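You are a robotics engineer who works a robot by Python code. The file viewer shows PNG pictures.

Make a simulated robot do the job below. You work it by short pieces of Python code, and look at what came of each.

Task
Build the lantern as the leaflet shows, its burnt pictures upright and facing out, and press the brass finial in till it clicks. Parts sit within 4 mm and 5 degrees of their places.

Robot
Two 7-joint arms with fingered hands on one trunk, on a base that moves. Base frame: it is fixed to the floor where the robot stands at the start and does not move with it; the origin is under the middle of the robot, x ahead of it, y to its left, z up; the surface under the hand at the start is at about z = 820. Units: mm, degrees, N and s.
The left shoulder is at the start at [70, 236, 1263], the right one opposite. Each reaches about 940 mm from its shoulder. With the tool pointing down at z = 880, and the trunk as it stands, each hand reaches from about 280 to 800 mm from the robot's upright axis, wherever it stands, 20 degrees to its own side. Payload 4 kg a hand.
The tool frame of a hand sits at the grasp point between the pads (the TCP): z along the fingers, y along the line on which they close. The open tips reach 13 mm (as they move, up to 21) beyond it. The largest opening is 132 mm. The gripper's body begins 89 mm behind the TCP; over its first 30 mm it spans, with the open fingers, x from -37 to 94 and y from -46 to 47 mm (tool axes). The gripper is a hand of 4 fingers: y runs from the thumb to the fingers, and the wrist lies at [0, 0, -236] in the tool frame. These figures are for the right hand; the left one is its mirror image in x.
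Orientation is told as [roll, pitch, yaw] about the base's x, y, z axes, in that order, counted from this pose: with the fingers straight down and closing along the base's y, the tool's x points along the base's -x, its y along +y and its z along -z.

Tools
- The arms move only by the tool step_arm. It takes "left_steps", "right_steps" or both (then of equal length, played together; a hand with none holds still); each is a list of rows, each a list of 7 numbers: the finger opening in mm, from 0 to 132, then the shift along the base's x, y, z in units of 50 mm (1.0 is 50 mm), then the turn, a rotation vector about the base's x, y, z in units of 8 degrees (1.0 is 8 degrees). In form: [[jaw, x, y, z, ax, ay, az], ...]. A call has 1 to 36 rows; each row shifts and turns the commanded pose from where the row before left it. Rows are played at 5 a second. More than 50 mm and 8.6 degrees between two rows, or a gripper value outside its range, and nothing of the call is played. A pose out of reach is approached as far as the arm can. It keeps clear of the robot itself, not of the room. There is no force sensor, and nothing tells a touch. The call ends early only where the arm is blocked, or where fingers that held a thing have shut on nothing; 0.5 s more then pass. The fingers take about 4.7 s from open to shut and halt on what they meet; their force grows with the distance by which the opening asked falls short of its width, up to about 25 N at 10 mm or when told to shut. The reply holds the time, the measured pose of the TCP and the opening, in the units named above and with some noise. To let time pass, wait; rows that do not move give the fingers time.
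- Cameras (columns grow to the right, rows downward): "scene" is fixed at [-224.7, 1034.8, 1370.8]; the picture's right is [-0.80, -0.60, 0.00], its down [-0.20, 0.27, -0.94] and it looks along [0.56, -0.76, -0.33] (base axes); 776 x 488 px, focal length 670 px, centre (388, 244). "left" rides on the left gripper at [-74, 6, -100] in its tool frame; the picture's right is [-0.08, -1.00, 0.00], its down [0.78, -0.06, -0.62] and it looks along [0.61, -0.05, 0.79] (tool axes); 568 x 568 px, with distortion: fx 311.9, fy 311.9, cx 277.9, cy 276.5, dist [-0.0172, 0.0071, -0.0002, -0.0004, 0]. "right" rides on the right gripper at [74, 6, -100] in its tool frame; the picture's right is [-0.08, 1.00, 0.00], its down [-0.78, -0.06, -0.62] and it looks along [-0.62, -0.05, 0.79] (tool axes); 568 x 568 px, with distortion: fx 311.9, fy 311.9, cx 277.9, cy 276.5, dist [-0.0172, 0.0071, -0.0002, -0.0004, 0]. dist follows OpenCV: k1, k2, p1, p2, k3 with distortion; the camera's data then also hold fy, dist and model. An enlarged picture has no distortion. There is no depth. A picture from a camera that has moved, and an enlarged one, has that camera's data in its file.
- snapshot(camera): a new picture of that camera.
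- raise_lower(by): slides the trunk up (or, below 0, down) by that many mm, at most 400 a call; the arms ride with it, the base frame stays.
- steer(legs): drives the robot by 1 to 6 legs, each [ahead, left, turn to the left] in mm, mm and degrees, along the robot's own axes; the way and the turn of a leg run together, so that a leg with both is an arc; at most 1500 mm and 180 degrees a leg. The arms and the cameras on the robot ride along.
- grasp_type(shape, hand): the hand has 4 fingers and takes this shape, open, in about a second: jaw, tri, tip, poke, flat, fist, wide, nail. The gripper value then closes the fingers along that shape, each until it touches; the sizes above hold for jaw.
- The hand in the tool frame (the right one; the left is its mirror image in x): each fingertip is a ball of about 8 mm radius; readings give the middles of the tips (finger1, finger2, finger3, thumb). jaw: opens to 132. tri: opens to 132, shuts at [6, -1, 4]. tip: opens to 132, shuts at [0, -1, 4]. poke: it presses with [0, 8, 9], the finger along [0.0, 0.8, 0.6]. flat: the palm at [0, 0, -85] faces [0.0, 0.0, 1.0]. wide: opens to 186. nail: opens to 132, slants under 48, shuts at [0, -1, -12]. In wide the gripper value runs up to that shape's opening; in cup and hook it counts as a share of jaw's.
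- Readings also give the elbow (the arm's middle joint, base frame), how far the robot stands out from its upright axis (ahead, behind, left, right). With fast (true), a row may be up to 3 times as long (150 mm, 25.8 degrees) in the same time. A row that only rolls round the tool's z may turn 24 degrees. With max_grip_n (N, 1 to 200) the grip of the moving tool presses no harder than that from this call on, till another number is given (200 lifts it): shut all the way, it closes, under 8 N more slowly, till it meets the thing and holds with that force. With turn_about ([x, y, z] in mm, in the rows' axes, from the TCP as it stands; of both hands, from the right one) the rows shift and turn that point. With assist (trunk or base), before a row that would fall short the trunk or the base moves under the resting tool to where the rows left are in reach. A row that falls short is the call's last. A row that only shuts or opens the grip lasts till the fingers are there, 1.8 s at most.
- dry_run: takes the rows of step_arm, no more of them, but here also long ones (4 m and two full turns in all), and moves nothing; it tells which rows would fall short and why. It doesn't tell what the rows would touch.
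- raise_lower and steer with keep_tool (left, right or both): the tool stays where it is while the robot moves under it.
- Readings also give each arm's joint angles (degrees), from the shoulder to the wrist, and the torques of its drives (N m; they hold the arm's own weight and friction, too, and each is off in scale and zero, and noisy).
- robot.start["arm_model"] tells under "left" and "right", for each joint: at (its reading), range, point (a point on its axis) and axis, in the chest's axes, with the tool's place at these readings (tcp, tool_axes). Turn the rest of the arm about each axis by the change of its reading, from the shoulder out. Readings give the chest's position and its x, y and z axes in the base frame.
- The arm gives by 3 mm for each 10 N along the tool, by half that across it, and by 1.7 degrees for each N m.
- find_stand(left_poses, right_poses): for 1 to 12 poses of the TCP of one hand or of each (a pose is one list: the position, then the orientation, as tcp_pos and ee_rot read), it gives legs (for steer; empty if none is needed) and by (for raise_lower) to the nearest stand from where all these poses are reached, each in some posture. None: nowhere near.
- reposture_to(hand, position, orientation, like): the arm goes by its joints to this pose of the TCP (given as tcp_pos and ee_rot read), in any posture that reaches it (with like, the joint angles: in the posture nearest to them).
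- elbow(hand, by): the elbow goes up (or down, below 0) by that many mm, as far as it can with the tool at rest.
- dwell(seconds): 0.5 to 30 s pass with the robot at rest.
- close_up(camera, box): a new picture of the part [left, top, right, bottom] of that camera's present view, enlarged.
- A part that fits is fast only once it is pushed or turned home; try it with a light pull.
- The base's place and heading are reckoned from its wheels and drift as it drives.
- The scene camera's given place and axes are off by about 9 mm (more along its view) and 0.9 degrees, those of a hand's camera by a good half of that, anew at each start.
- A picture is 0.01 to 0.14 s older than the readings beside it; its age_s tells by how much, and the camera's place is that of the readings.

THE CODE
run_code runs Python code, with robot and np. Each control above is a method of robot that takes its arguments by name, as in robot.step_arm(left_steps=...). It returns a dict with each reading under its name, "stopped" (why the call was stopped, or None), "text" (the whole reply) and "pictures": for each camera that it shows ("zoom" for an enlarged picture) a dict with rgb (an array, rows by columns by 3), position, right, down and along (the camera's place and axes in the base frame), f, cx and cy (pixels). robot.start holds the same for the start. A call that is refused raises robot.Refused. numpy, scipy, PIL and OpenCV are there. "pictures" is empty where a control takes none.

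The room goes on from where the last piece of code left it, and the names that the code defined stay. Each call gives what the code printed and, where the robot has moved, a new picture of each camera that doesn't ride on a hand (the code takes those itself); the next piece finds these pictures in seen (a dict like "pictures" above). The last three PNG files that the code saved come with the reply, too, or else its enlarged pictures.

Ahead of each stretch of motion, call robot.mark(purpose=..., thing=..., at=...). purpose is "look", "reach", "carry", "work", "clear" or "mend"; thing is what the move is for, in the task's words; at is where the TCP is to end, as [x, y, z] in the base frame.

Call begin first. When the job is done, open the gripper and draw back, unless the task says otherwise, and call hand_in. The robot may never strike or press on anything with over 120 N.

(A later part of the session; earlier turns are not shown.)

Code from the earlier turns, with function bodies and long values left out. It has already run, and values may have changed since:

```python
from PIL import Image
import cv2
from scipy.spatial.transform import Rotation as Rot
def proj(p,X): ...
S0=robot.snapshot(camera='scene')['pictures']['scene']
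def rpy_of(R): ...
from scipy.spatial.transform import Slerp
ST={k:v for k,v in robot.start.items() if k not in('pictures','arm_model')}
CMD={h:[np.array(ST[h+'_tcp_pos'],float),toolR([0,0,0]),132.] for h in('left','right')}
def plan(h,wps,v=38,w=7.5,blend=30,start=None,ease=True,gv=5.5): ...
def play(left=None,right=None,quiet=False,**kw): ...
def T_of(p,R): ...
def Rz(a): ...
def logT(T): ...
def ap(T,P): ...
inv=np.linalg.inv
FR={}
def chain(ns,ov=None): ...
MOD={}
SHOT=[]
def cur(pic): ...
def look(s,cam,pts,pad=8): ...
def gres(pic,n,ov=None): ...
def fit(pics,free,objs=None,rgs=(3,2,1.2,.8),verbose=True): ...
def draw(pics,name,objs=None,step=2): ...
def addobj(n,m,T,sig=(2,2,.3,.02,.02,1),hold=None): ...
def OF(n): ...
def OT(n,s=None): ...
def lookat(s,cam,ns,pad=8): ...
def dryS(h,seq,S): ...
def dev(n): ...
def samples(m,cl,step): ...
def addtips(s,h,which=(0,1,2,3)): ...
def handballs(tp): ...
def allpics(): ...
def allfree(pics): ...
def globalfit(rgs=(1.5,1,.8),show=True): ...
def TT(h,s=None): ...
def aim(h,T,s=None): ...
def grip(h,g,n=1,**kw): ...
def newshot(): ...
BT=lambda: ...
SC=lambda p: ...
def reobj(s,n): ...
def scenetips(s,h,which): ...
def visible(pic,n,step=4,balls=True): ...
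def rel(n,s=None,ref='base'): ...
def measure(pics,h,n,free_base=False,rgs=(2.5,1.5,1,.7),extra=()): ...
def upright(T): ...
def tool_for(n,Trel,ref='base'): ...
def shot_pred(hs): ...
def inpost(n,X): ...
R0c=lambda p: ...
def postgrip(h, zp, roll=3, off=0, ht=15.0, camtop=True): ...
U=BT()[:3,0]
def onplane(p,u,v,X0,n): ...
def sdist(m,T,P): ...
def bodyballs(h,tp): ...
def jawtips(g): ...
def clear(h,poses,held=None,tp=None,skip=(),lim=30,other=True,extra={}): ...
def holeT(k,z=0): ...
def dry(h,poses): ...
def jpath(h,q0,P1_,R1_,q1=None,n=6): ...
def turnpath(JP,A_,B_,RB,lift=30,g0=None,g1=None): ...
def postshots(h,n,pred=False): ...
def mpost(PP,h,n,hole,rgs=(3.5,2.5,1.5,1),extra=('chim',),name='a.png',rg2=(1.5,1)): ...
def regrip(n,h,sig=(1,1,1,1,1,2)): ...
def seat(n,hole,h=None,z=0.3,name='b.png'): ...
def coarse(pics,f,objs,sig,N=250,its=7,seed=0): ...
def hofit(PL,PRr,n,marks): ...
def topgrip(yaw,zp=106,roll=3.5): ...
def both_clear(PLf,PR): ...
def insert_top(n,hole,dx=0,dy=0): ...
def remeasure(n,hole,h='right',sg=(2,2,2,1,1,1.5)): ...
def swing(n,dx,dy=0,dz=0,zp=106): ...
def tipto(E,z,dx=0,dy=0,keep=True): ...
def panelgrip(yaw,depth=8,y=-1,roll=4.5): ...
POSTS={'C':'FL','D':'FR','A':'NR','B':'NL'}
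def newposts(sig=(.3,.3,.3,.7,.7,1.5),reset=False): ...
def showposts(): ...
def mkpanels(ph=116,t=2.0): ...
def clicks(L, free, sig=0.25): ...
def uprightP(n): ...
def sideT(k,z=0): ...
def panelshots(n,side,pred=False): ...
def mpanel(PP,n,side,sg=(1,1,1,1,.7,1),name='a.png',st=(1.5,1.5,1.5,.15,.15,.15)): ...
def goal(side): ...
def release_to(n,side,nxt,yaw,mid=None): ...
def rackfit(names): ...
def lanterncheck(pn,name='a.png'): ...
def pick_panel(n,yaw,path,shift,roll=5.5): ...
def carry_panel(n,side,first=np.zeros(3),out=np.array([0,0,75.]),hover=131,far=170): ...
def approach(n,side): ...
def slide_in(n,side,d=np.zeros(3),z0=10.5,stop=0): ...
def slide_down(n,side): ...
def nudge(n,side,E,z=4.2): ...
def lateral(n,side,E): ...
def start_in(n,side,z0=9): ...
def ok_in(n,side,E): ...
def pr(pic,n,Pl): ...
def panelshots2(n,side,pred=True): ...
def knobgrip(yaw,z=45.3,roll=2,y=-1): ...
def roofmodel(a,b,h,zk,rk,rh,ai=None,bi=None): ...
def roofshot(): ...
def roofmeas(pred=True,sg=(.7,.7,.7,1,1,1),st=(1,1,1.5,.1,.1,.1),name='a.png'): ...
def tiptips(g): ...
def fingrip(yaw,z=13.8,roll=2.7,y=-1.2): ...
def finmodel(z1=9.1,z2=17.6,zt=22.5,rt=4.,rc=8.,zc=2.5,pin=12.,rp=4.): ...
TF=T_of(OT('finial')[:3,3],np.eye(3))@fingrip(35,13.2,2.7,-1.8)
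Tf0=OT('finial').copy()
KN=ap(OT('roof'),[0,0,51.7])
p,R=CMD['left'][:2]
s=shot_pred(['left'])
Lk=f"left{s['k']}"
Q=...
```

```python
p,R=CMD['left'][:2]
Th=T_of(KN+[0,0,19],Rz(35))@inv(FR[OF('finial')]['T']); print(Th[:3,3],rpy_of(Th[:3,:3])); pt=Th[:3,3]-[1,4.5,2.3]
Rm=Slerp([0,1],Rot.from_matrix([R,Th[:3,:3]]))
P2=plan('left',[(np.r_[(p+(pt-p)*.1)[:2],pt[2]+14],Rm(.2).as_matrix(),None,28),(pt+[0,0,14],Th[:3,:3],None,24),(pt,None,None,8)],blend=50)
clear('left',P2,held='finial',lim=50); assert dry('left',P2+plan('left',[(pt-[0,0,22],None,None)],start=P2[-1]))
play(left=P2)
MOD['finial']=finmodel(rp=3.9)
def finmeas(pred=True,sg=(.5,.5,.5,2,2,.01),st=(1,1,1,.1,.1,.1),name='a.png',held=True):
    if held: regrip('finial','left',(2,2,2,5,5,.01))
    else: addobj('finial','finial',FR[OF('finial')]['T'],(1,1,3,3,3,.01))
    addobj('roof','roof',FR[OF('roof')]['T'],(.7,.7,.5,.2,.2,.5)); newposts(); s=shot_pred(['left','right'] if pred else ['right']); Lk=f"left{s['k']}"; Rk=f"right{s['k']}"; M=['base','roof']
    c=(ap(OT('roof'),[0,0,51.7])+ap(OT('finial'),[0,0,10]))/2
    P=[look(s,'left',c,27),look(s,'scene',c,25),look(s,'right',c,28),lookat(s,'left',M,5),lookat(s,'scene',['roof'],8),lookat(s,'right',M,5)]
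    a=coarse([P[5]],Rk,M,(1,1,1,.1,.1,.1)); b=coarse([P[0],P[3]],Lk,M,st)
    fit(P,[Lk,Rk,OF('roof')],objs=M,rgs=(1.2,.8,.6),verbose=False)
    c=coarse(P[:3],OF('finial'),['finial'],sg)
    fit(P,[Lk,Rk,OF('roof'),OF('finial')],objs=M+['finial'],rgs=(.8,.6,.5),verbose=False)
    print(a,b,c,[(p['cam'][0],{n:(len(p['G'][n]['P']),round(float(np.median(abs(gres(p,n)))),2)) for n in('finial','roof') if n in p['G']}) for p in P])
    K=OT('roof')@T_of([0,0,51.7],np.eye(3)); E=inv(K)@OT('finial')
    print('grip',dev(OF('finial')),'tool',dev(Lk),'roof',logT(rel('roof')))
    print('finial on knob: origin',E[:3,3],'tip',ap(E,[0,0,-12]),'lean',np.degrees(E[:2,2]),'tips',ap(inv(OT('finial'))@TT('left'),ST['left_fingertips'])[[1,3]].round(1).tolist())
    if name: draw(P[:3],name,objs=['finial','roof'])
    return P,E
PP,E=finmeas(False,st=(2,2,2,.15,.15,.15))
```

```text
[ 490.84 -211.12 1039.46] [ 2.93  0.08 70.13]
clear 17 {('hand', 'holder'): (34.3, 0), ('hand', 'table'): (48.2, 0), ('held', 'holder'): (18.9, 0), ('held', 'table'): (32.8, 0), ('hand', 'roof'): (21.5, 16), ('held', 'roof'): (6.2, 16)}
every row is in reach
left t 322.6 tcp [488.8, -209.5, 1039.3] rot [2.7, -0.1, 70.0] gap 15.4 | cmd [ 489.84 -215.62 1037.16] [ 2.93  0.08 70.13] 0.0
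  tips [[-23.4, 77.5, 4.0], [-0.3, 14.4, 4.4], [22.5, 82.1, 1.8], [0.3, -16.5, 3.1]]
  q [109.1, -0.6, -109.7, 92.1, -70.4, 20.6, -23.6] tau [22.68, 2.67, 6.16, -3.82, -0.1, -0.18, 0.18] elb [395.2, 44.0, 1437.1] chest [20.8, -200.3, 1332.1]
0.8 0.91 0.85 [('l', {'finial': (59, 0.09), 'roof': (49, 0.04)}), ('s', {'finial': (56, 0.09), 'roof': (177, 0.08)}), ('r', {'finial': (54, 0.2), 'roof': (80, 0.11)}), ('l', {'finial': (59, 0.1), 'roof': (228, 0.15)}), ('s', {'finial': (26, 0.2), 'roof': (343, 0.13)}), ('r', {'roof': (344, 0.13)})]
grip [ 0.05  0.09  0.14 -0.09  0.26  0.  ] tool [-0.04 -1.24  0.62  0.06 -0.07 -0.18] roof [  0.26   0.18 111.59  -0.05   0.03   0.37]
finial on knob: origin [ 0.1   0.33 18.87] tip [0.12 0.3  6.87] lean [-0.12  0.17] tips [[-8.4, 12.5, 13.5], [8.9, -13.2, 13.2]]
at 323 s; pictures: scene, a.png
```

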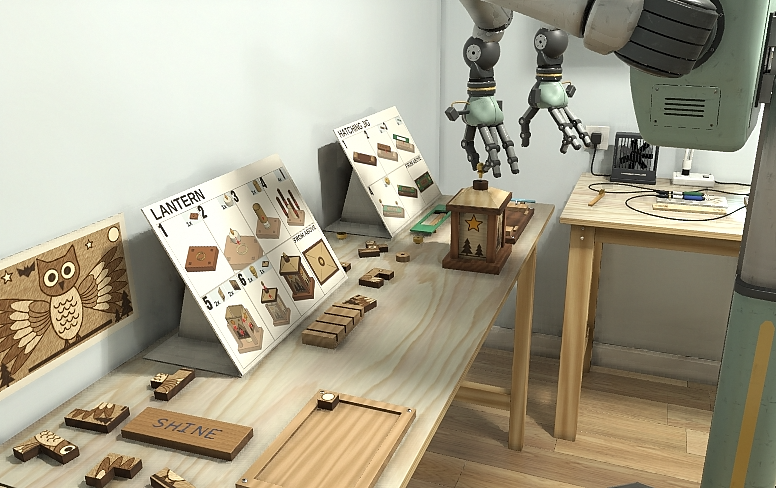

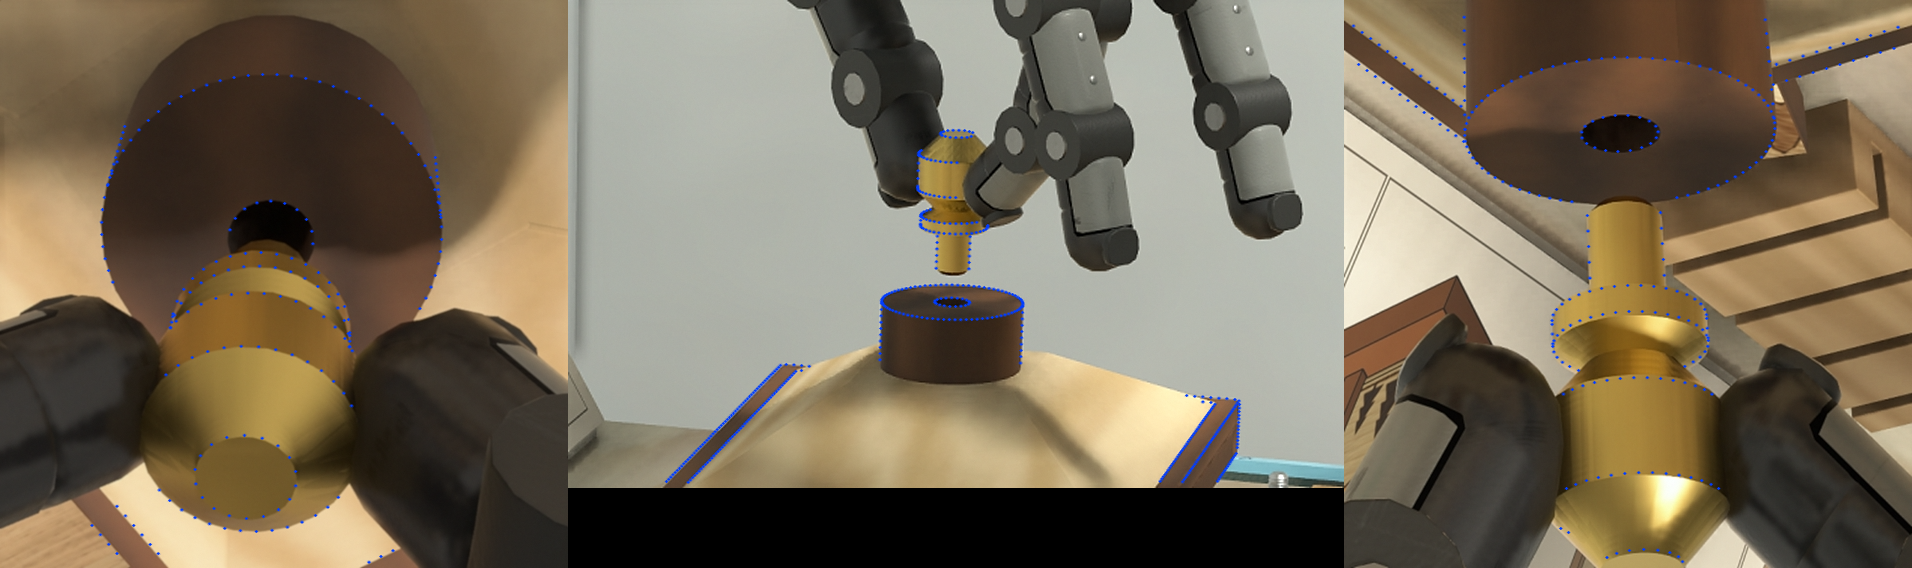

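```python
def fin_to(z):
    t=ap(E,[0,0,-12]); return CMD['left'][0]+OT('roof')[:3,:3]@np.array([-t[0],-t[1],z-E[2,3]])
R=CMD['left'][1]; p=fin_to(12.8)
play(left=[(p+[0,0,4],R,0),(p+[0,0,1.3],R,0),(p,R,0)],quiet=True)
PP,E=finmeas(name='b.png'); off=np.linalg.norm(ap(E,[0,0,-12])[:2]); print(off)
if off<.7:
    p=fin_to(7); robot.mark(purpose='work',thing='finial',at=[float(x) for x in p-[0,0,7]])
    play(left=[(p+[0,0,z],R,0) for z in(5,3.5,1.7,0)])
    PP,E=finmeas()
```

```text
0.86 0.92 0.88 [('l', {'finial': (59, 0.1), 'roof': (39, 0.04)}), ('s', {'finial': (56, 0.1), 'roof': (177, 0.09)}), ('r', {'finial': (63, 0.11), 'roof': (76, 0.11)}), ('l', {'finial': (57, 0.11), 'roof': (218, 0.14)}), ('s', {'finial': (32, 0.19), 'roof': (334, 0.15)}), ('r', {'finial': (19, 0.12), 'roof': (335, 0.13)})]
grip [ 0.02  0.09  0.07  0.16 -0.02 -0.  ] tool [-0.53 -0.79  0.98  0.06 -0.11 -0.12] roof [  0.27   0.19 111.64  -0.02   0.07   0.38]
finial on knob: origin [ 0.6  -0.18 13.17] tip [ 0.63 -0.19  1.17] lean [-0.17  0.04] tips [[-8.4, 12.4, 13.4], [8.9, -13.2, 13.2]]
0.6577135673633013
left t 324.8 tcp [488.8, -210.8, 1027.1] rot [2.6, 0.1, 69.9] gap 15.4 | cmd [ 489.14 -215.97 1024.92] [ 2.93  0.08 70.13] 0
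  tips [[-23.4, 77.5, 4.0], [-0.3, 14.4, 4.4], [22.5, 82.1, 1.8], [0.3, -16.5, 3.1]]
  q [107.9, -0.8, -110.5, 91.8, -69.7, 19.4, -23.6] tau [22.31, 2.9, 6.08, -3.69, -0.15, -0.17, 0.2] elb [395.5, 43.7, 1429.6] chest [20.7, -200.3, 1332.1]
0.87 0.89 0.87 [('l', {'finial': (59, 0.09), 'roof': (36, 0.04)}), ('s', {'finial': (55, 0.12), 'roof': (188, 0.13)}), ('r', {'finial': (62, 0.18), 'roof': (65, 0.1)}), ('l', {'finial': (58, 0.11), 'roof': (215, 0.15)}), ('s', {'finial': (38, 0.18), 'roof': (322, 0.12)}), ('r', {'finial': (36, 0.23), 'roof': (325, 0.14)})]
grip [-0.01 -0.07 -0.1  -0.16 -0.02  0.  ] tool [-1.07  0.89  1.99  0.05 -0.06 -0.07] roof [  0.26   0.2  111.64  -0.04   0.05   0.43]
finial on knob: origin [-0.13  0.38  6.91] tip [-0.09  0.34 -5.09] lean [-0.17  0.18] tips [[-8.4, 12.4, 13.5], [8.9, -13.2, 13.2]]
at 325 s; pictures: scene, b.png, a.png
```

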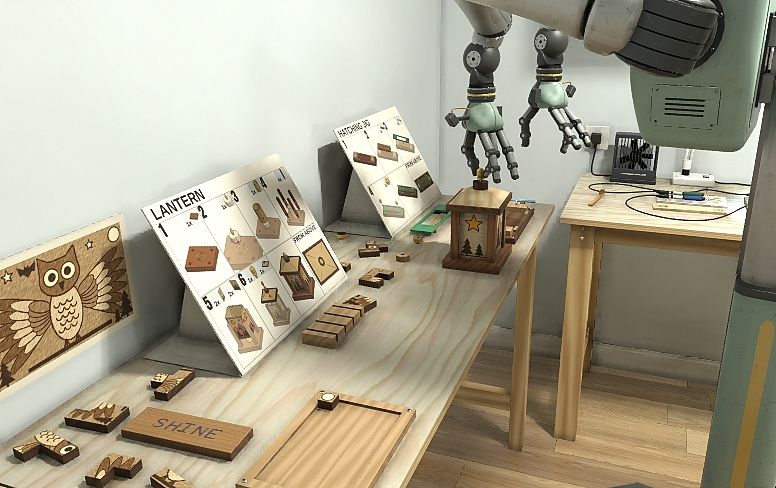

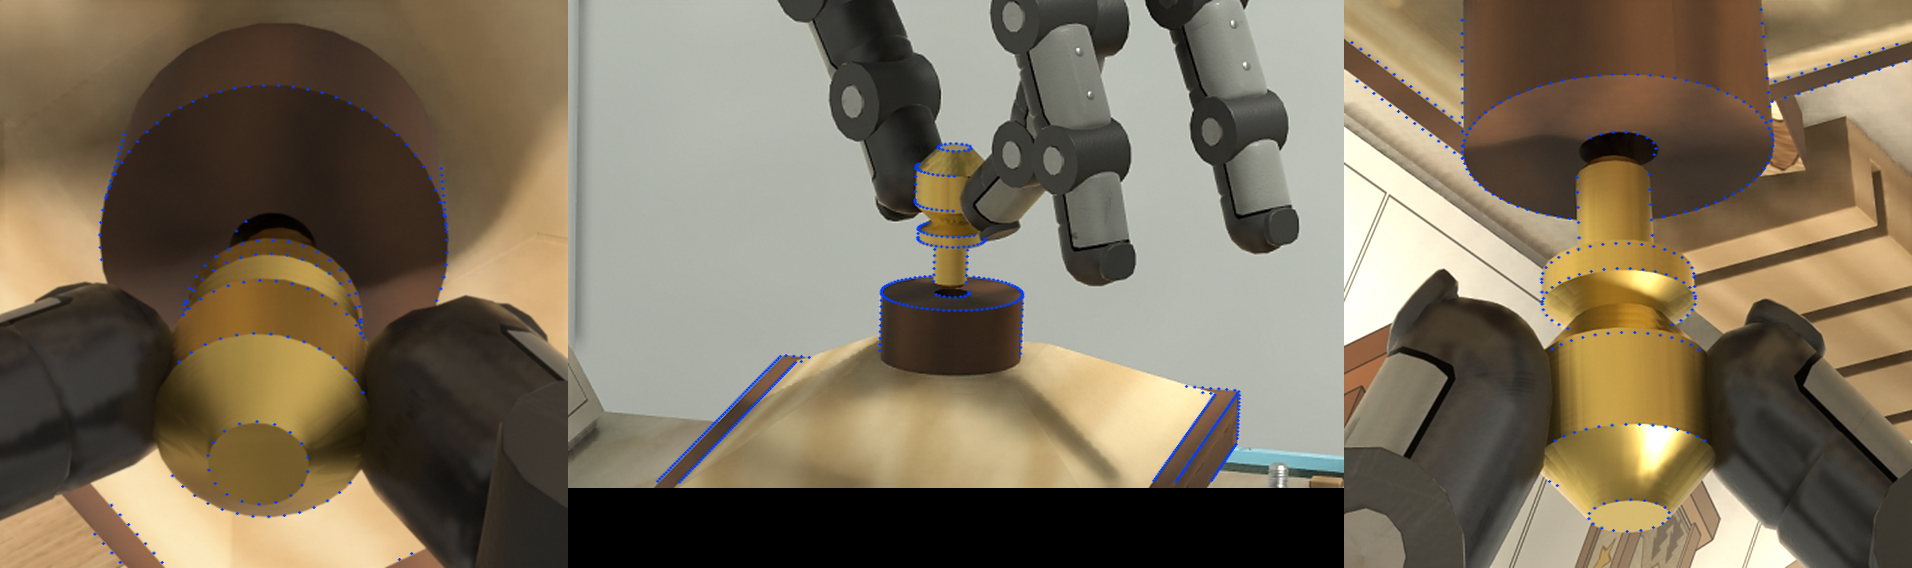

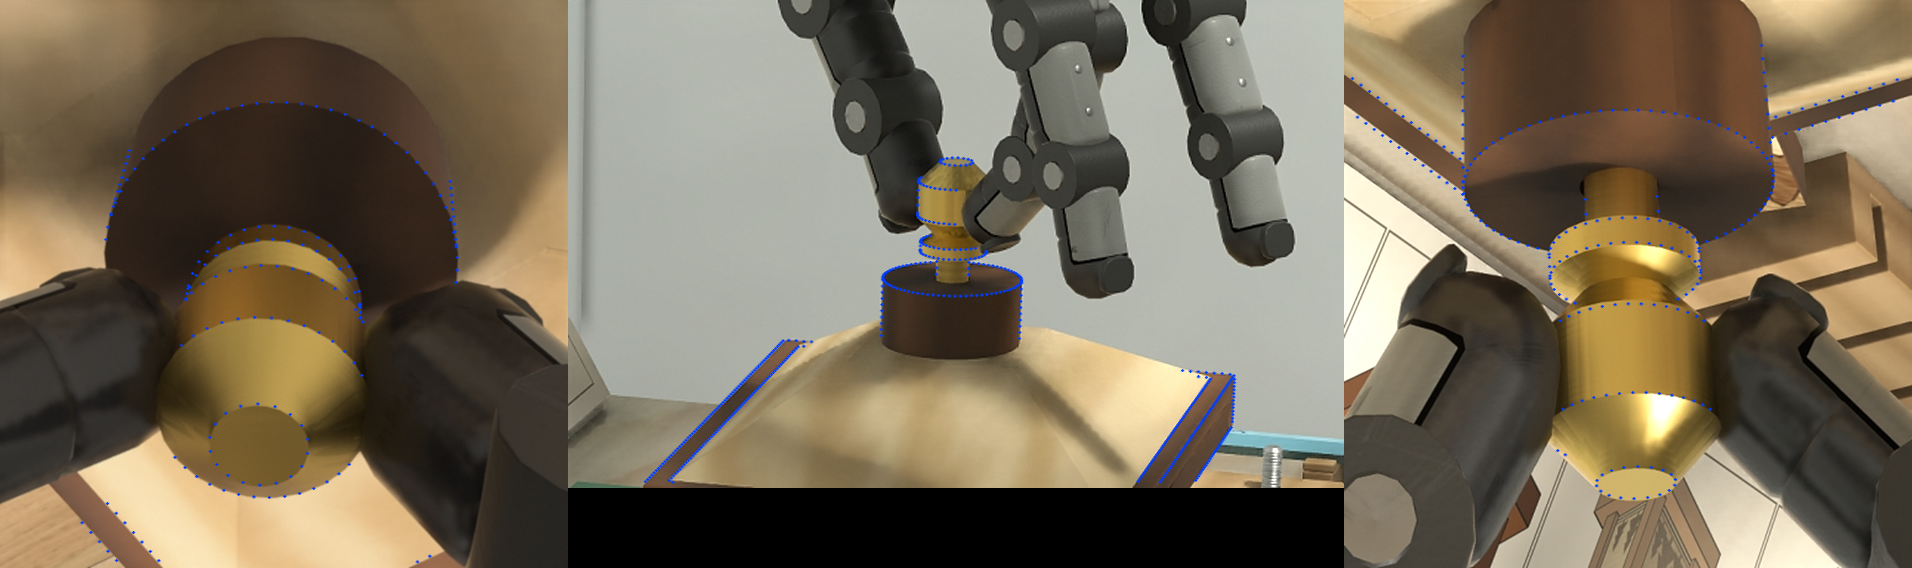

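```python
p=fin_to(-.6); p[:2]=(p[:2]+CMD['left'][0][:2])/2
play(left=[(p+[0,0,z],R,0) for z in(6.3,4.5,2.7,1.2,0)],max_grip_n=14)
PP,E=finmeas(sg=(.5,.5,1.5,2,2,.01),st=(1,1,2,.1,.1,.1))
```

```text
left t 326.0 tcp [487.5, -210.0, 1022.4] rot [2.6, 0.1, 69.9] gap 14.2 | cmd [ 489.23 -216.12 1017.4 ] [ 2.93  0.08 70.13] 0
  tips [[-22.7, 76.7, 3.2], [-0.3, 14.4, 4.4], [23.3, 77.5, 3.5], [0.3, -16.4, 2.9]]
  q [107.3, -0.9, -110.8, 91.7, -69.4, 18.9, -23.5] tau [21.06, 1.58, 5.54, -3.95, -0.05, -0.09, 0.14] elb [399.8, 42.1, 1424.7] chest [20.5, -200.4, 1332.2]
0.84 0.89 0.87 [('l', {'finial': (59, 0.07), 'roof': (39, 0.08)}), ('s', {'finial': (54, 0.11), 'roof': (201, 0.12)}), ('r', {'finial': (60, 0.18), 'roof': (61, 0.14)}), ('l', {'finial': (59, 0.07), 'roof': (215, 0.16)}), ('s', {'finial': (46, 0.19), 'roof': (318, 0.16)}), ('r', {'finial': (36, 0.15), 'roof': (319, 0.14)})]
grip [ 0.22  0.04  0.22 -0.26 -0.74  0.  ] tool [-1.22  0.14  2.34  0.01 -0.1  -0.1 ] roof [  0.15   0.19 111.65  -0.01   0.09   0.42]
finial on knob: origin [-0.04  0.17  1.53] tip [  0.16   0.12 -10.47] lean [-0.96  0.25] tips [[-8.4, 12.3, 13.4], [8.8, -13.2, 13.1]]
at 326 s; pictures: scene, a.png
```

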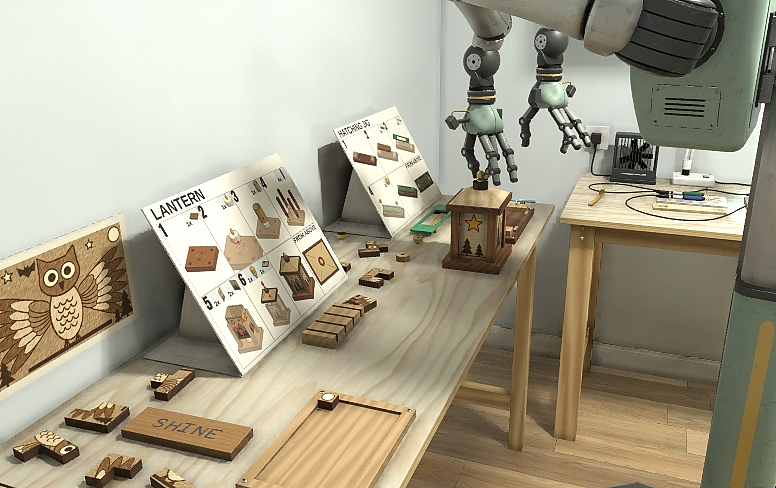

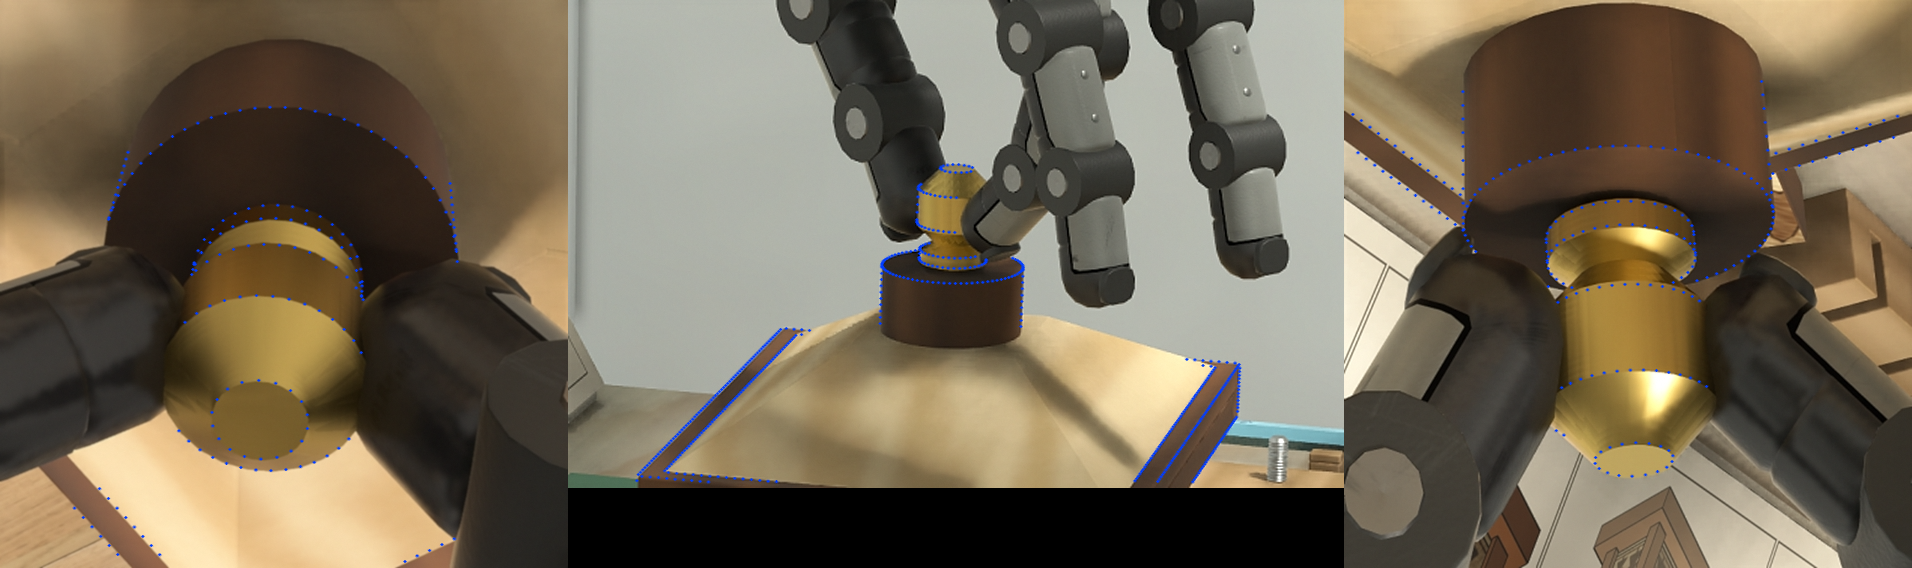

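```python
p=CMD['left'][0]+U*.4
play(left=[(p-[0,0,z],R,0) for z in(.3,1,2.3,3.7,5)],max_grip_n=25)
PP,E=finmeas(sg=(.5,.5,1.5,2,2,.01),st=(1,1,3,.15,.15,.15))
```

```text
left t 327.2 tcp [488.9, -210.5, 1019.5] rot [2.5, 0.0, 70.0] gap 14.4 | cmd [ 489.61 -216.   1012.4 ] [ 2.93  0.08 70.13] 0
  tips [[-22.8, 78.0, 4.4], [-0.6, 14.8, 4.4], [23.3, 77.5, 3.5], [0.3, -15.7, 2.3]]
  q [107.0, -1.0, -111.0, 91.3, -69.2, 18.7, -23.8] tau [17.36, 1.09, 3.06, -3.4, -0.06, -0.48, 0.11] elb [399.5, 40.2, 1425.8] chest [18.9, -199.8, 1333.2]
0.85 0.87 0.85 [('l', {'finial': (49, 0.07), 'roof': (36, 0.11)}), ('s', {'finial': (42, 0.07), 'roof': (219, 0.11)}), ('r', {'finial': (49, 0.06), 'roof': (58, 0.16)}), ('l', {'finial': (49, 0.08), 'roof': (208, 0.15)}), ('s', {'finial': (38, 0.09), 'roof': (315, 0.15)}), ('r', {'finial': (26, 0.05), 'roof': (317, 0.15)})]
grip [-0.23  0.46  1.14  0.75  0.53 -0.  ] tool [-0.93 -0.28  1.27  0.01 -0.07 -0.09] roof [  0.27   0.26 111.6   -0.04   0.06   0.39]
finial on knob: origin [0.06 0.21 0.6 ] tip [  0.12   0.25 -11.4 ] lean [-0.29 -0.19] tips [[-8.3, 12.5, 12.1], [8.6, -13.0, 12.8]]
at 327 s; pictures: scene, a.png
```

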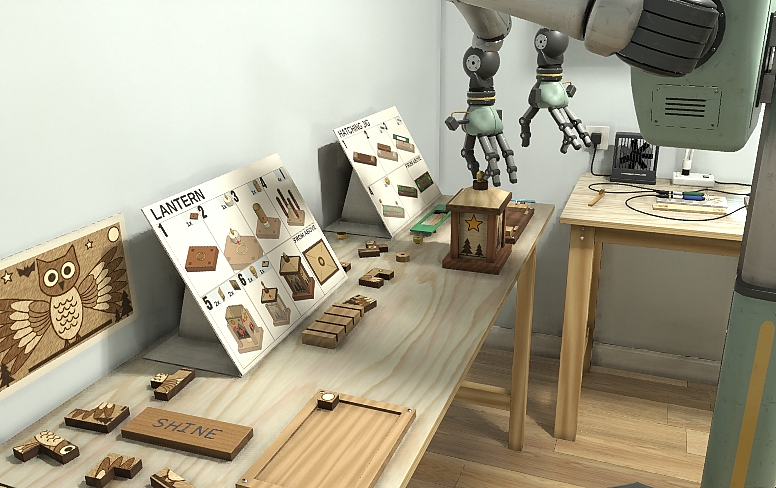

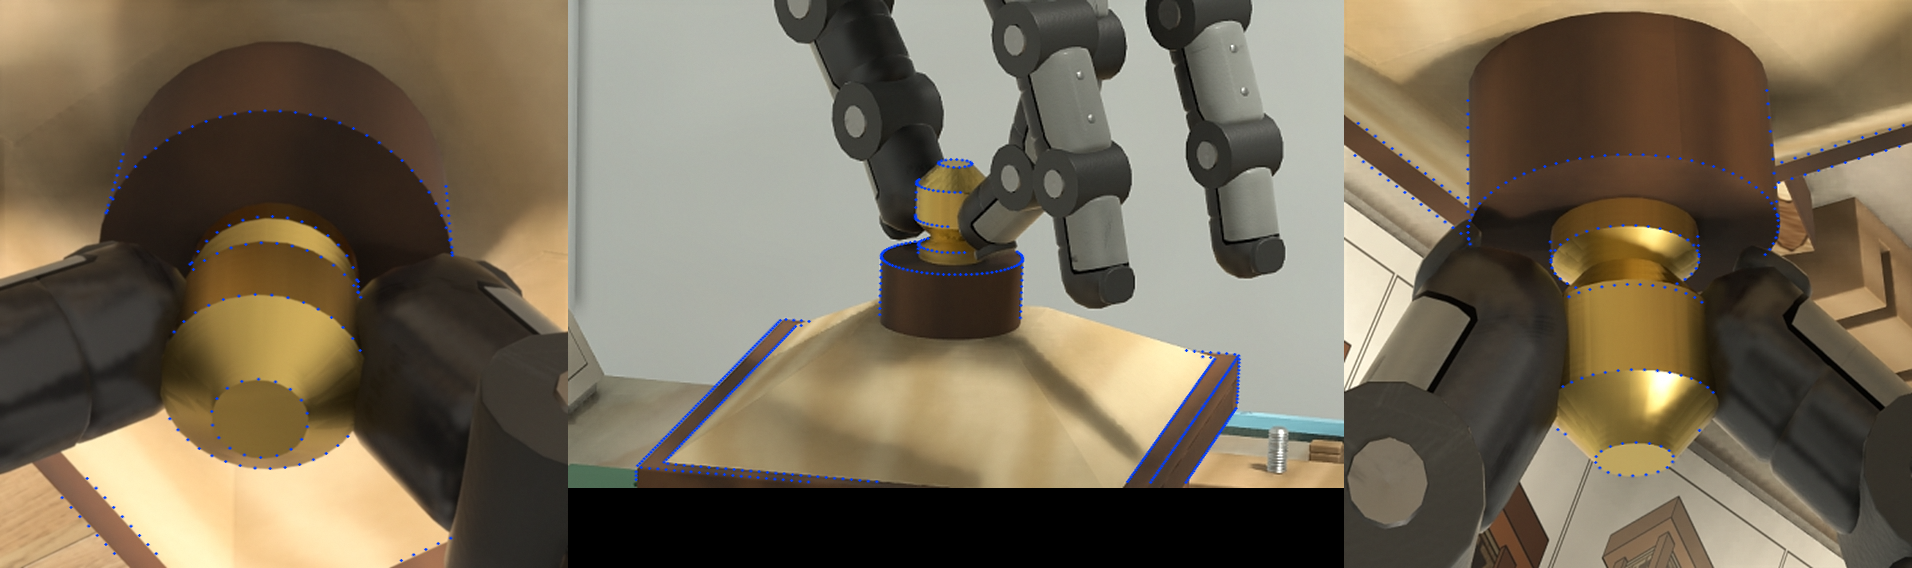

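```python
def joint(name='b.png'):
    s=SHOT[-1]; c=ap(OT('roof'),[0,0,53.5])
    P=[look(s,'right',c,11),look(s,'left',c+Rz(70)@[6,0,0],9),look(s,'scene',c,8)]
    ims=[np.asarray(p['p']['rgb']).astype(np.uint8) for p in P]; ims[2]=cv2.resize(ims[2][244-90:244+90,388-90:388+90],(568,568),interpolation=cv2.INTER_CUBIC)
    im=np.hstack(ims); im=(255*(im/255.)**.6).astype(np.uint8); Image.fromarray(im).save(name); return im
J1=joint(); print(ST['text'][:300]); print([k for k in ST])
```

```text
Traceback (most recent call last):
  File "code154", line 6, in <module>
    J1=joint(); print(ST['text'][:300]); print([k for k in ST])
  File "code154", line 4, in joint
    ims=[np.asarray(p['p']['rgb']).astype(np.uint8) for p in P]; ims[2]=cv2.resize(ims[2][244-90:244+90,388-90:388+90],(568,568),interpolation=cv2.INTER_CUBIC)
                    ~^^^^^
TypeError: 'NoneType' object is not subscriptable
at 327 s; pictures: 1090_zoom.png, 1091_zoom.png
```

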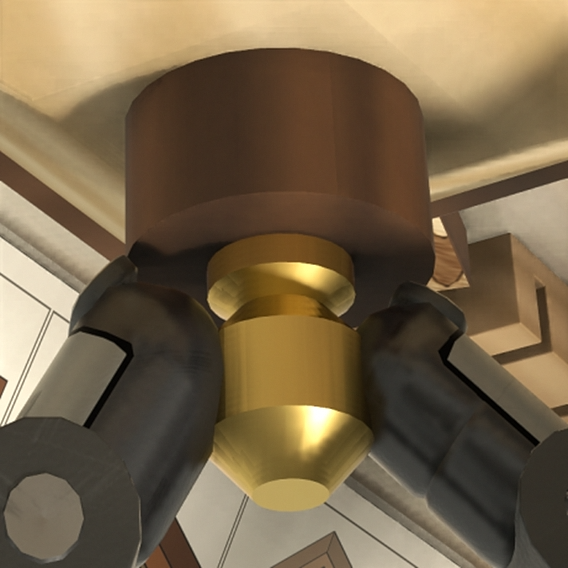

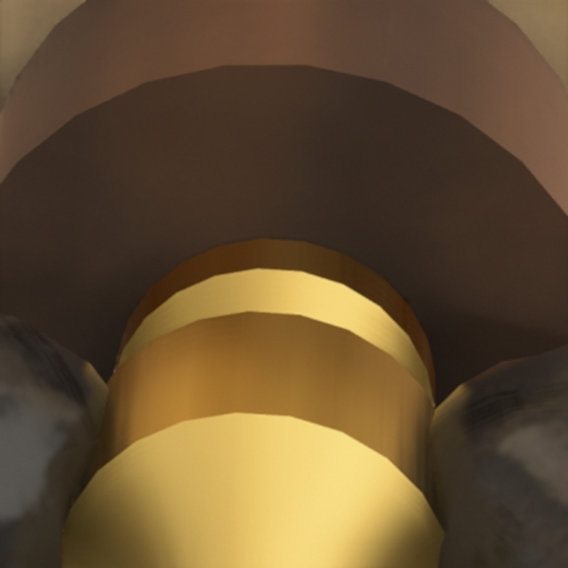

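```python
p=CMD['left'][0]
play(left=[(p-[0,0,z],R,0) for z in(1,2.5,4)])
PP,E=finmeas(sg=(.5,.5,1.5,2,2,.01),st=(1,1,3,.15,.15,.15))
```

```text
left t 328.1 tcp [489.7, -210.4, 1018.3] rot [2.3, 0.2, 70.0] gap 14.9 | cmd [ 489.61 -216.   1008.4 ] [ 2.93  0.08 70.13] 0
  tips [[-22.8, 78.0, 4.4], [-0.6, 14.8, 4.4], [23.3, 77.5, 3.5], [-0.8, -15.2, 2.0]]
  q [106.8, -1.1, -111.1, 91.0, -69.2, 18.6, -23.9] tau [15.01, 0.23, 1.67, -2.69, 0.21, -0.46, 0.11] elb [398.0, 41.6, 1422.8] chest [18.9, -199.6, 1332.1]
0.85 0.89 0.86 [('l', {'finial': (46, 0.08), 'roof': (34, 0.1)}), ('s', {'finial': (40, 0.08), 'roof': (218, 0.12)}), ('r', {'finial': (50, 0.07), 'roof': (57, 0.16)}), ('l', {'finial': (46, 0.07), 'roof': (206, 0.15)}), ('s', {'finial': (39, 0.06), 'roof': (315, 0.16)}), ('r', {'finial': (26, 0.07), 'roof': (314, 0.14)})]
grip [-0.04  0.2   0.62  0.09  0.08 -0.  ] tool [ 0.04 -0.52  1.17  0.06 -0.07 -0.07] roof [  0.29   0.1  111.62   0.01   0.07   0.39]
finial on knob: origin [0.04 0.19 0.55] tip [  0.09   0.23 -11.45] lean [-0.26 -0.2 ] tips [[-8.3, 12.3, 11.4], [9.2, -12.1, 12.5]]
at 328 s; pictures: scene, a.png
```

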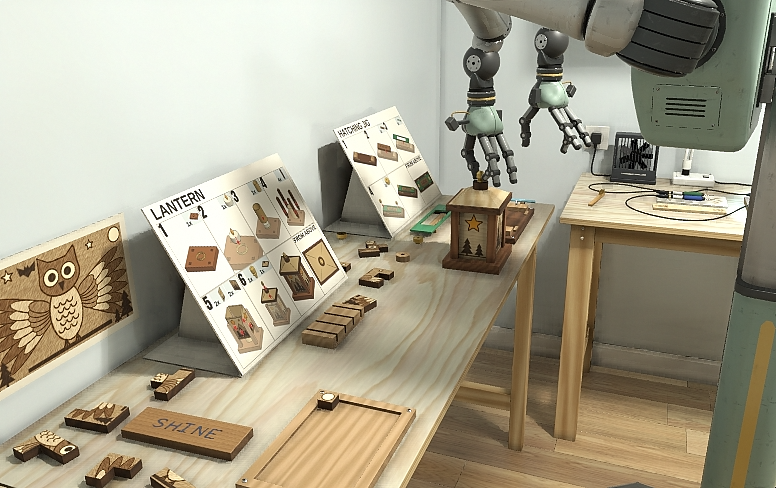

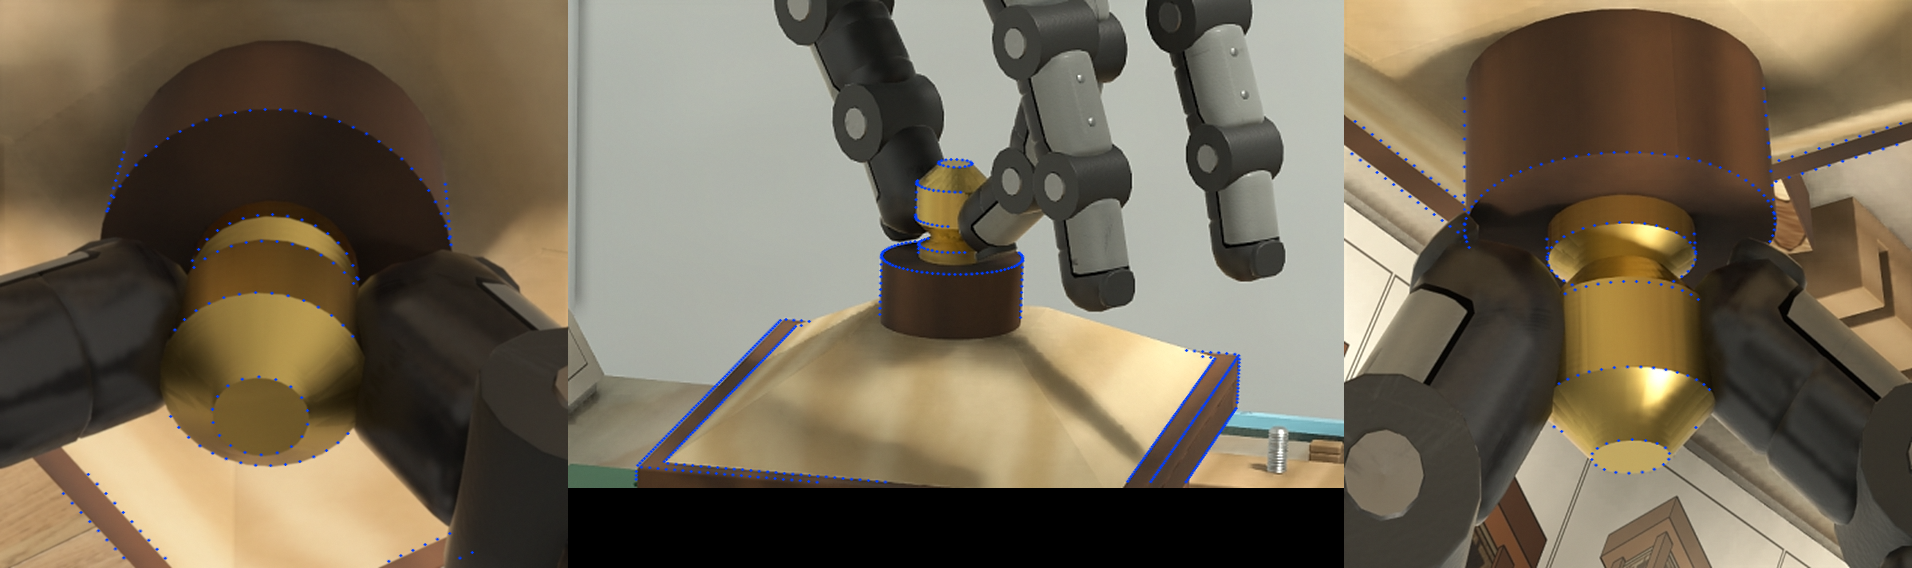

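```python
p=CMD['left'][0]; robot.mark(purpose='work',thing='finial',at=[float(x) for x in p+[0,0,12]])
play(left=[(p+[0,0,z],R,0) for z in(3,6.5,9,10.7,12)],max_grip_n=14)
s_=SHOT[-1]
def roof_coarse():
    addobj('roof','roof',FR[OF('roof')]['T']@T_of([0,0,1],np.eye(3)),(1,1,3,1.5,1.5,1)); s=shot_pred(['right'])
    P=[lookat(s,'scene',['roof'],8),lookat(s,'right',['base','roof'],5)]
    print(coarse(P,OF('roof'),['roof'],(.5,.5,1.5,.7,.7,.5))); fit(P,[OF('roof'),f"right{s['k']}"],objs=['roof','base'],rgs=(1,.7)); print('roof',logT(rel('roof'))); return P
P=roof_coarse(); draw(P,'b.png',objs=['roof'])
PP,E=finmeas(False,sg=(.5,.5,1.5,2,2,.01),st=(1.5,1.5,2,.15,.15,.15))
```

```text
left t 329.3 tcp [489.4, -212.0, 1022.8] rot [2.6, 0.0, 69.9] gap 14.3 | cmd [ 489.61 -216.   1020.4 ] [ 2.93  0.08 70.13] 0
  tips [[-22.5, 77.4, 3.5], [0.0, 13.9, 5.0], [23.3, 77.5, 3.5], [-0.6, -15.9, 3.0]]
  q [107.3, -1.0, -110.6, 91.6, -69.6, 18.9, -23.7] tau [23.32, 2.69, 6.63, -4.18, -0.28, 0.04, 0.16] elb [400.0, 41.1, 1424.3] chest [21.5, -200.1, 1332.8]
0.78
  scene 110 {'roof': (319, 0.15)}
  right 110 {'roof': (312, 0.15), 'base': (106, 0.18)}
roof [  0.43   0.19 113.19  -0.03  -0.12  -0.11]
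0.82 0.87 0.79 [('l', {'finial': (48, 0.08), 'roof': (32, 0.04)}), ('s', {'finial': (40, 0.08), 'roof': (194, 0.12)}), ('r', {'finial': (50, 0.08), 'roof': (56, 0.16)}), ('l', {'finial': (49, 0.06), 'roof': (209, 0.15)}), ('s', {'finial': (30, 0.11), 'roof': (312, 0.13)}), ('r', {'finial': (26, 0.04), 'roof': (313, 0.15)})]
grip [ 0.18 -0.39 -1.61 -0.32 -0.18  0.  ] tool [-0.77 -0.21  0.93  0.12 -0.08 -0.1 ] roof [  0.41   0.14 113.21  -0.03  -0.14  -0.14]
finial on knob: origin [0.05 0.16 0.58] tip [  0.09   0.19 -11.42] lean [-0.18 -0.14] tips [[-8.4, 11.6, 12.5], [9.3, -12.5, 13.0]]
at 329 s; pictures: scene, b.png, a.png
```

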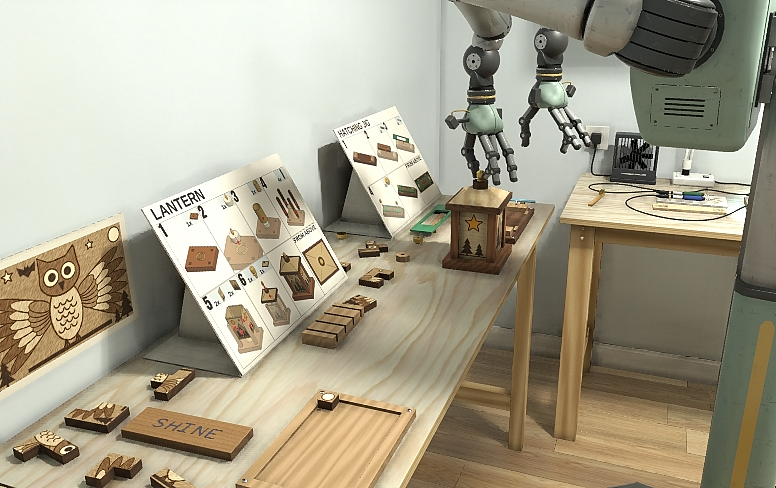

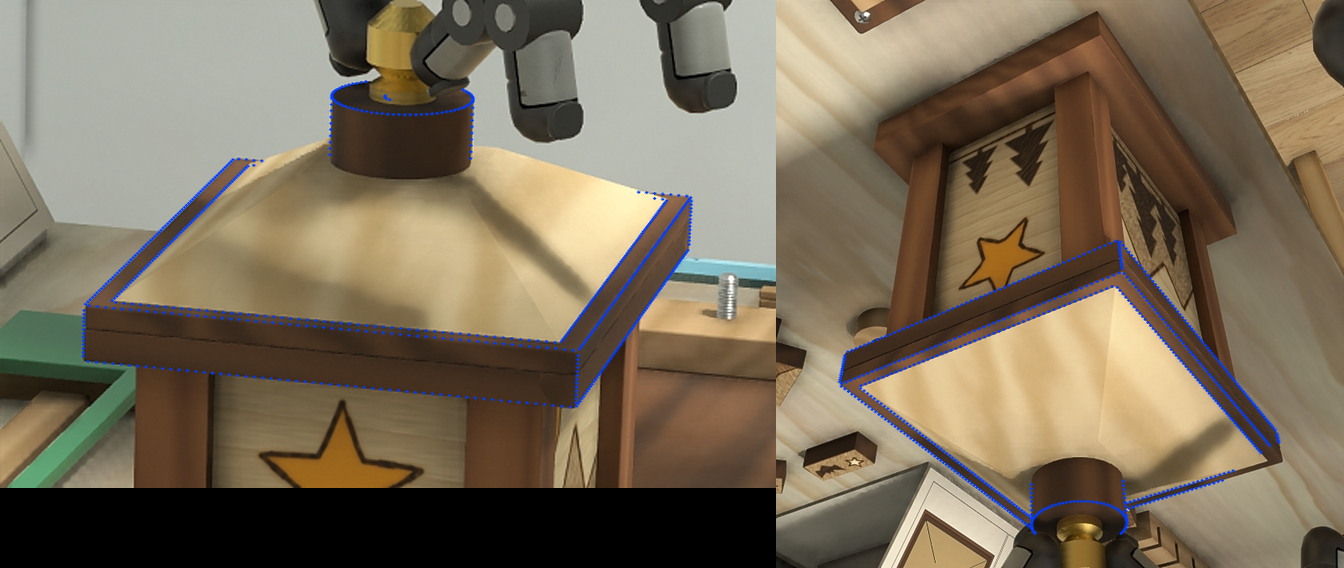

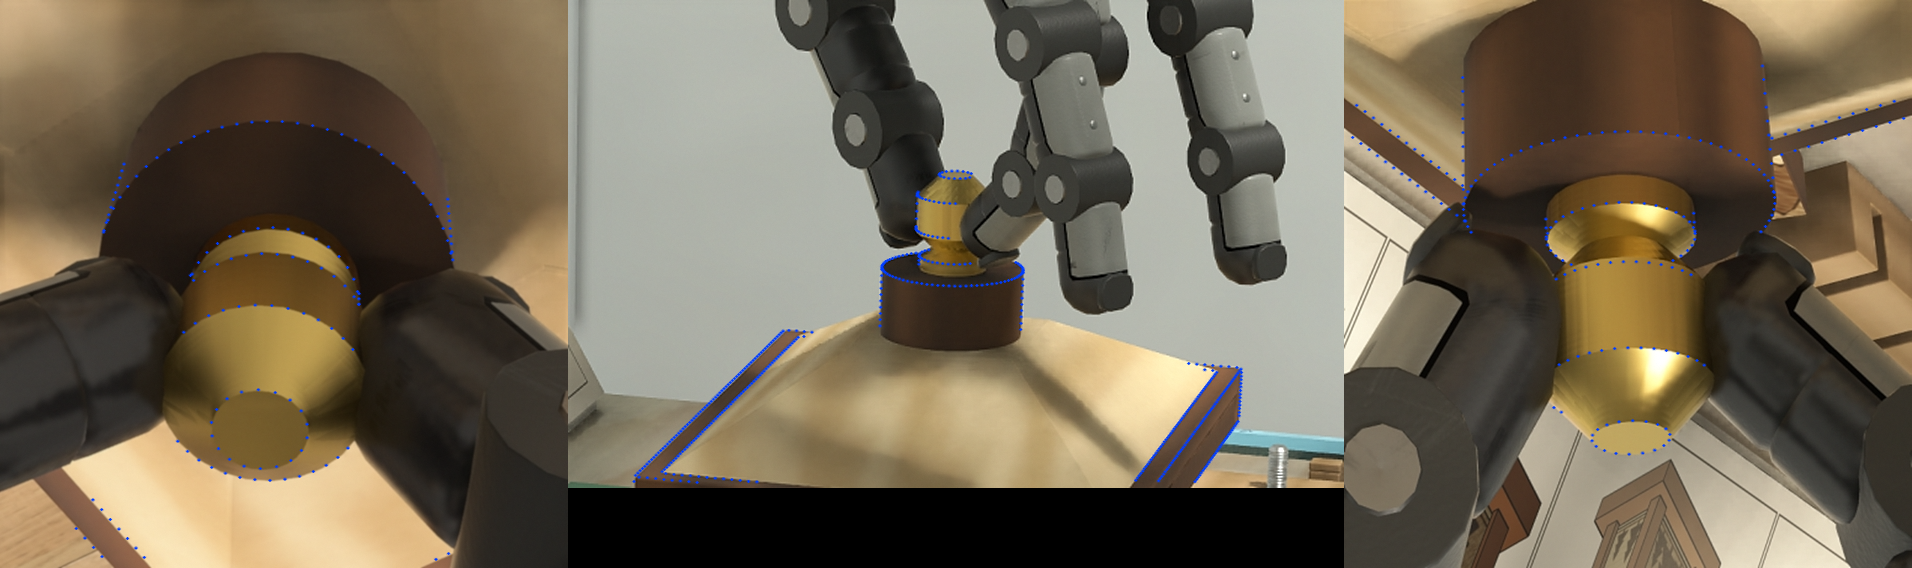

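```python
def circ_z(pic,T,r,z0,span=55,rg=.8):
    q=cur(pic); cl=ap(inv(T),q['position']); a0=np.arctan2(cl[1],cl[0]); t=a0+np.radians(np.linspace(-span,span,41)); zs=np.arange(z0-rg,z0+rg,.02); prof=[]
    for z in zs:
        uv=proj(q,ap(T,np.c_[r*np.cos(t),r*np.sin(t),0*t+z])).astype(np.float32); prof.append(cv2.remap(pic['im'],uv[None,:,0],uv[None,:,1],cv2.INTER_CUBIC)[0])
    prof=np.array(prof); g=np.linalg.norm(prof[6:]-prof[:-6],axis=2).mean(1); return round(float(zs[3:-3][g.argmax()]),2)
for s_ in SHOT[-8:]:
    if 'finial' not in s_['obj']: continue
    Tf=chain(s_['obj']['finial'][1]); Tr=chain(s_['obj']['roof'][1]); out=[]
    pics=[p for p in s_['pics'] if 'finial' in p['G']][:3]
    if len(pics)<3: continue
    z=(inv(Tr)@Tf)[2,3]
    for p in pics:
        zc=circ_z(p,Tf,7.95,0,35); zk=circ_z(p,Tr,16.87,51.7,35); out.append((p['cam'],zc,zk,round(z+zc-zk,2)))
    print(s_['k'],round(z-51.7,2),out)
```

```text
104 18.87 [('left', -0.46, 51.72, np.float64(18.39)), ('scene', -0.56, 51.7, np.float64(18.31)), ('right', -0.18, 51.7, np.float64(18.69))]
105 13.17 [('left', -0.44, 51.66, np.float64(12.77)), ('scene', -0.48, 51.62, np.float64(12.77)), ('right', -0.36, 51.74, np.float64(12.77))]
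106 6.91 [('left', -0.44, 51.74, np.float64(6.43)), ('scene', -0.44, 51.76, np.float64(6.41)), ('right', -0.3, 51.74, np.float64(6.57))]
107 1.53 [('left', -0.26, 51.68, np.float64(1.29)), ('scene', -0.58, 51.6, np.float64(1.05)), ('right', -0.32, 51.76, np.float64(1.15))]
108 0.6 [('left', -0.12, 51.66, np.float64(0.52)), ('scene', -0.6, 51.68, np.float64(0.02)), ('right', -0.44, 51.78, np.float64(0.08))]
109 0.55 [('left', -0.12, 51.72, np.float64(0.41)), ('scene', -0.62, 51.6, np.float64(0.03)), ('right', -0.44, 51.74, np.float64(0.07))]
111 0.58 [('left', -0.14, 51.7, np.float64(0.44)), ('scene', -0.56, 51.58, np.float64(0.14)), ('right', -0.42, 51.78, np.float64(0.08))]
at 329 s; pictures: none, as the robot has not moved
```

```python
p,R=CMD['left'][:2]
robot.mark(purpose='work',thing='finial',at=[float(x) for x in p-[0,0,2.8]])
play(left=[(p-[0,0,z],R,0) for z in(1,2.1,2.8)])
p=CMD['left'][0]; end=np.array([420.,-40,1110]); robot.mark(purpose='clear',thing='finial',at=[float(x) for x in end])
Tfin=inv(OT('roof'))@OT('finial')
grip('left',38)
assert ST['left_finger_gap']>30
addobj('roof','roof',FR[OF('roof')]['T']@T_of([0,0,-1.6],np.eye(3)),(1,1,1,.5,.5,1)); addobj('finial','finial',FR[OF('roof')]['T']@Tfin,(1,1,1,2,2,.01)); newshot()
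P2=plan('left',[(p+[0,0,55],None,60,14),(end,None,80,28)],blend=20)
clear('left',P2,tp=tiptips(38),lim=30); assert dry('left',P2)
play(left=P2)
newposts(reset=True); s=shot_pred(['right']); Rk=f"right{s['k']}"; Lk=f"left{s['k']}"; M=['base','roof','finial',*POSTS]
P=[lookat(s,'scene',M,6),lookat(s,'right',M,5),lookat(s,'left',M,5),look(s,'scene',OT('finial')[:3,3],25),look(s,'right',OT('finial')[:3,3],25)]
print(coarse([P[1]],Rk,M,(1,1,1,.1,.1,.1)),coarse([P[2]],Lk,M,(2,2,2,.15,.15,.15)))
fit(P,[Rk,Lk]+[OF(n) for n in M[1:]],objs=M,rgs=(1.2,.8,.6),verbose=False)
print('roof',logT(rel('roof'))); print('finial',logT(inv(OT('roof')@T_of([0,0,51.7],np.eye(3)))@OT('finial'))); showposts()
draw(P[:3],'a.png',objs=[]); draw(P[3:],'b.png',objs=[])
Image.fromarray(np.hstack([np.asarray(S0['rgb']),np.asarray(robot.snapshot(camera='scene')['pictures']['scene']['rgb'])]).astype(np.uint8)).save('d.png')
```

```text
left t 330.0 tcp [489.3, -210.2, 1021.2] rot [2.6, 0.0, 69.9] gap 14.2 | cmd [ 489.61 -216.   1017.6 ] [ 2.93  0.08 70.13] 0
  tips [[-22.5, 77.4, 3.5], [0.0, 13.9, 5.0], [23.3, 77.5, 3.5], [-0.6, -15.9, 3.0]]
  q [107.1, -1.0, -110.7, 91.4, -69.5, 18.8, -23.7] tau [22.21, 2.36, 5.91, -4.07, -0.09, -0.16, 0.15] elb [398.7, 43.7, 1424.8] chest [21.3, -200.0, 1332.9]
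left t 331.7 tcp [489.3, -209.7, 1020.1] rot [2.6, 0.0, 69.9] gap 38.3 | cmd [ 489.61 -216.   1017.6 ] [ 2.93  0.08 70.13] 38
  tips [[-22.6, 102.3, -11.8], [0.0, 27.5, 4.8], [22.8, 98.1, -8.1], [0.6, -29.3, 4.8]]
  q [107.0, -1.0, -110.8, 91.5, -69.5, 18.7, -23.7] tau [22.44, 2.02, 6.02, -3.95, -0.21, -0.09, 0.17] elb [395.9, 43.2, 1423.6] chest [21.3, -200.0, 1332.8]
clear 13 {('hand', 'roof'): (9.8, 0), ('hand', 'finial'): (8.9, 0)}
every row is in reach
left t 334.8 tcp [419.0, -34.7, 1111.7] rot [2.6, 0.1, 69.9] gap 78.9 | cmd [ 420.  -40. 1110.] [ 2.93  0.08 70.13] 80.0
  tips [[-22.6, 102.3, -11.8], [-0.3, 48.2, 5.3], [23.4, 102.4, -12.3], [-0.7, -49.3, 4.3]]
  q [124.4, 29.8, -112.9, 123.6, -70.6, 24.1, -24.6] tau [18.33, -1.41, 5.5, -4.67, -0.26, 0.03, 0.19] elb [312.2, 215.4, 1499.5] chest [19.5, -199.6, 1332.9]
0.81 0.71
roof [  0.03   0.26 111.7    0.     0.08  -0.15]
finial [-0.05  0.06  0.61 -0.09 -0.19 17.72]
   FL top [  0.29  -0.22 119.6 ] yaw -0.7
   FR top [  0.12   0.46 119.6 ] yaw 0.7
   NR top [  0.52   0.67 119.6 ] yaw -0.1
   NL top [  0.52   0.44 119.6 ] yaw 0.7
at 335 s; pictures: scene, a.png, b.png, d.png
```

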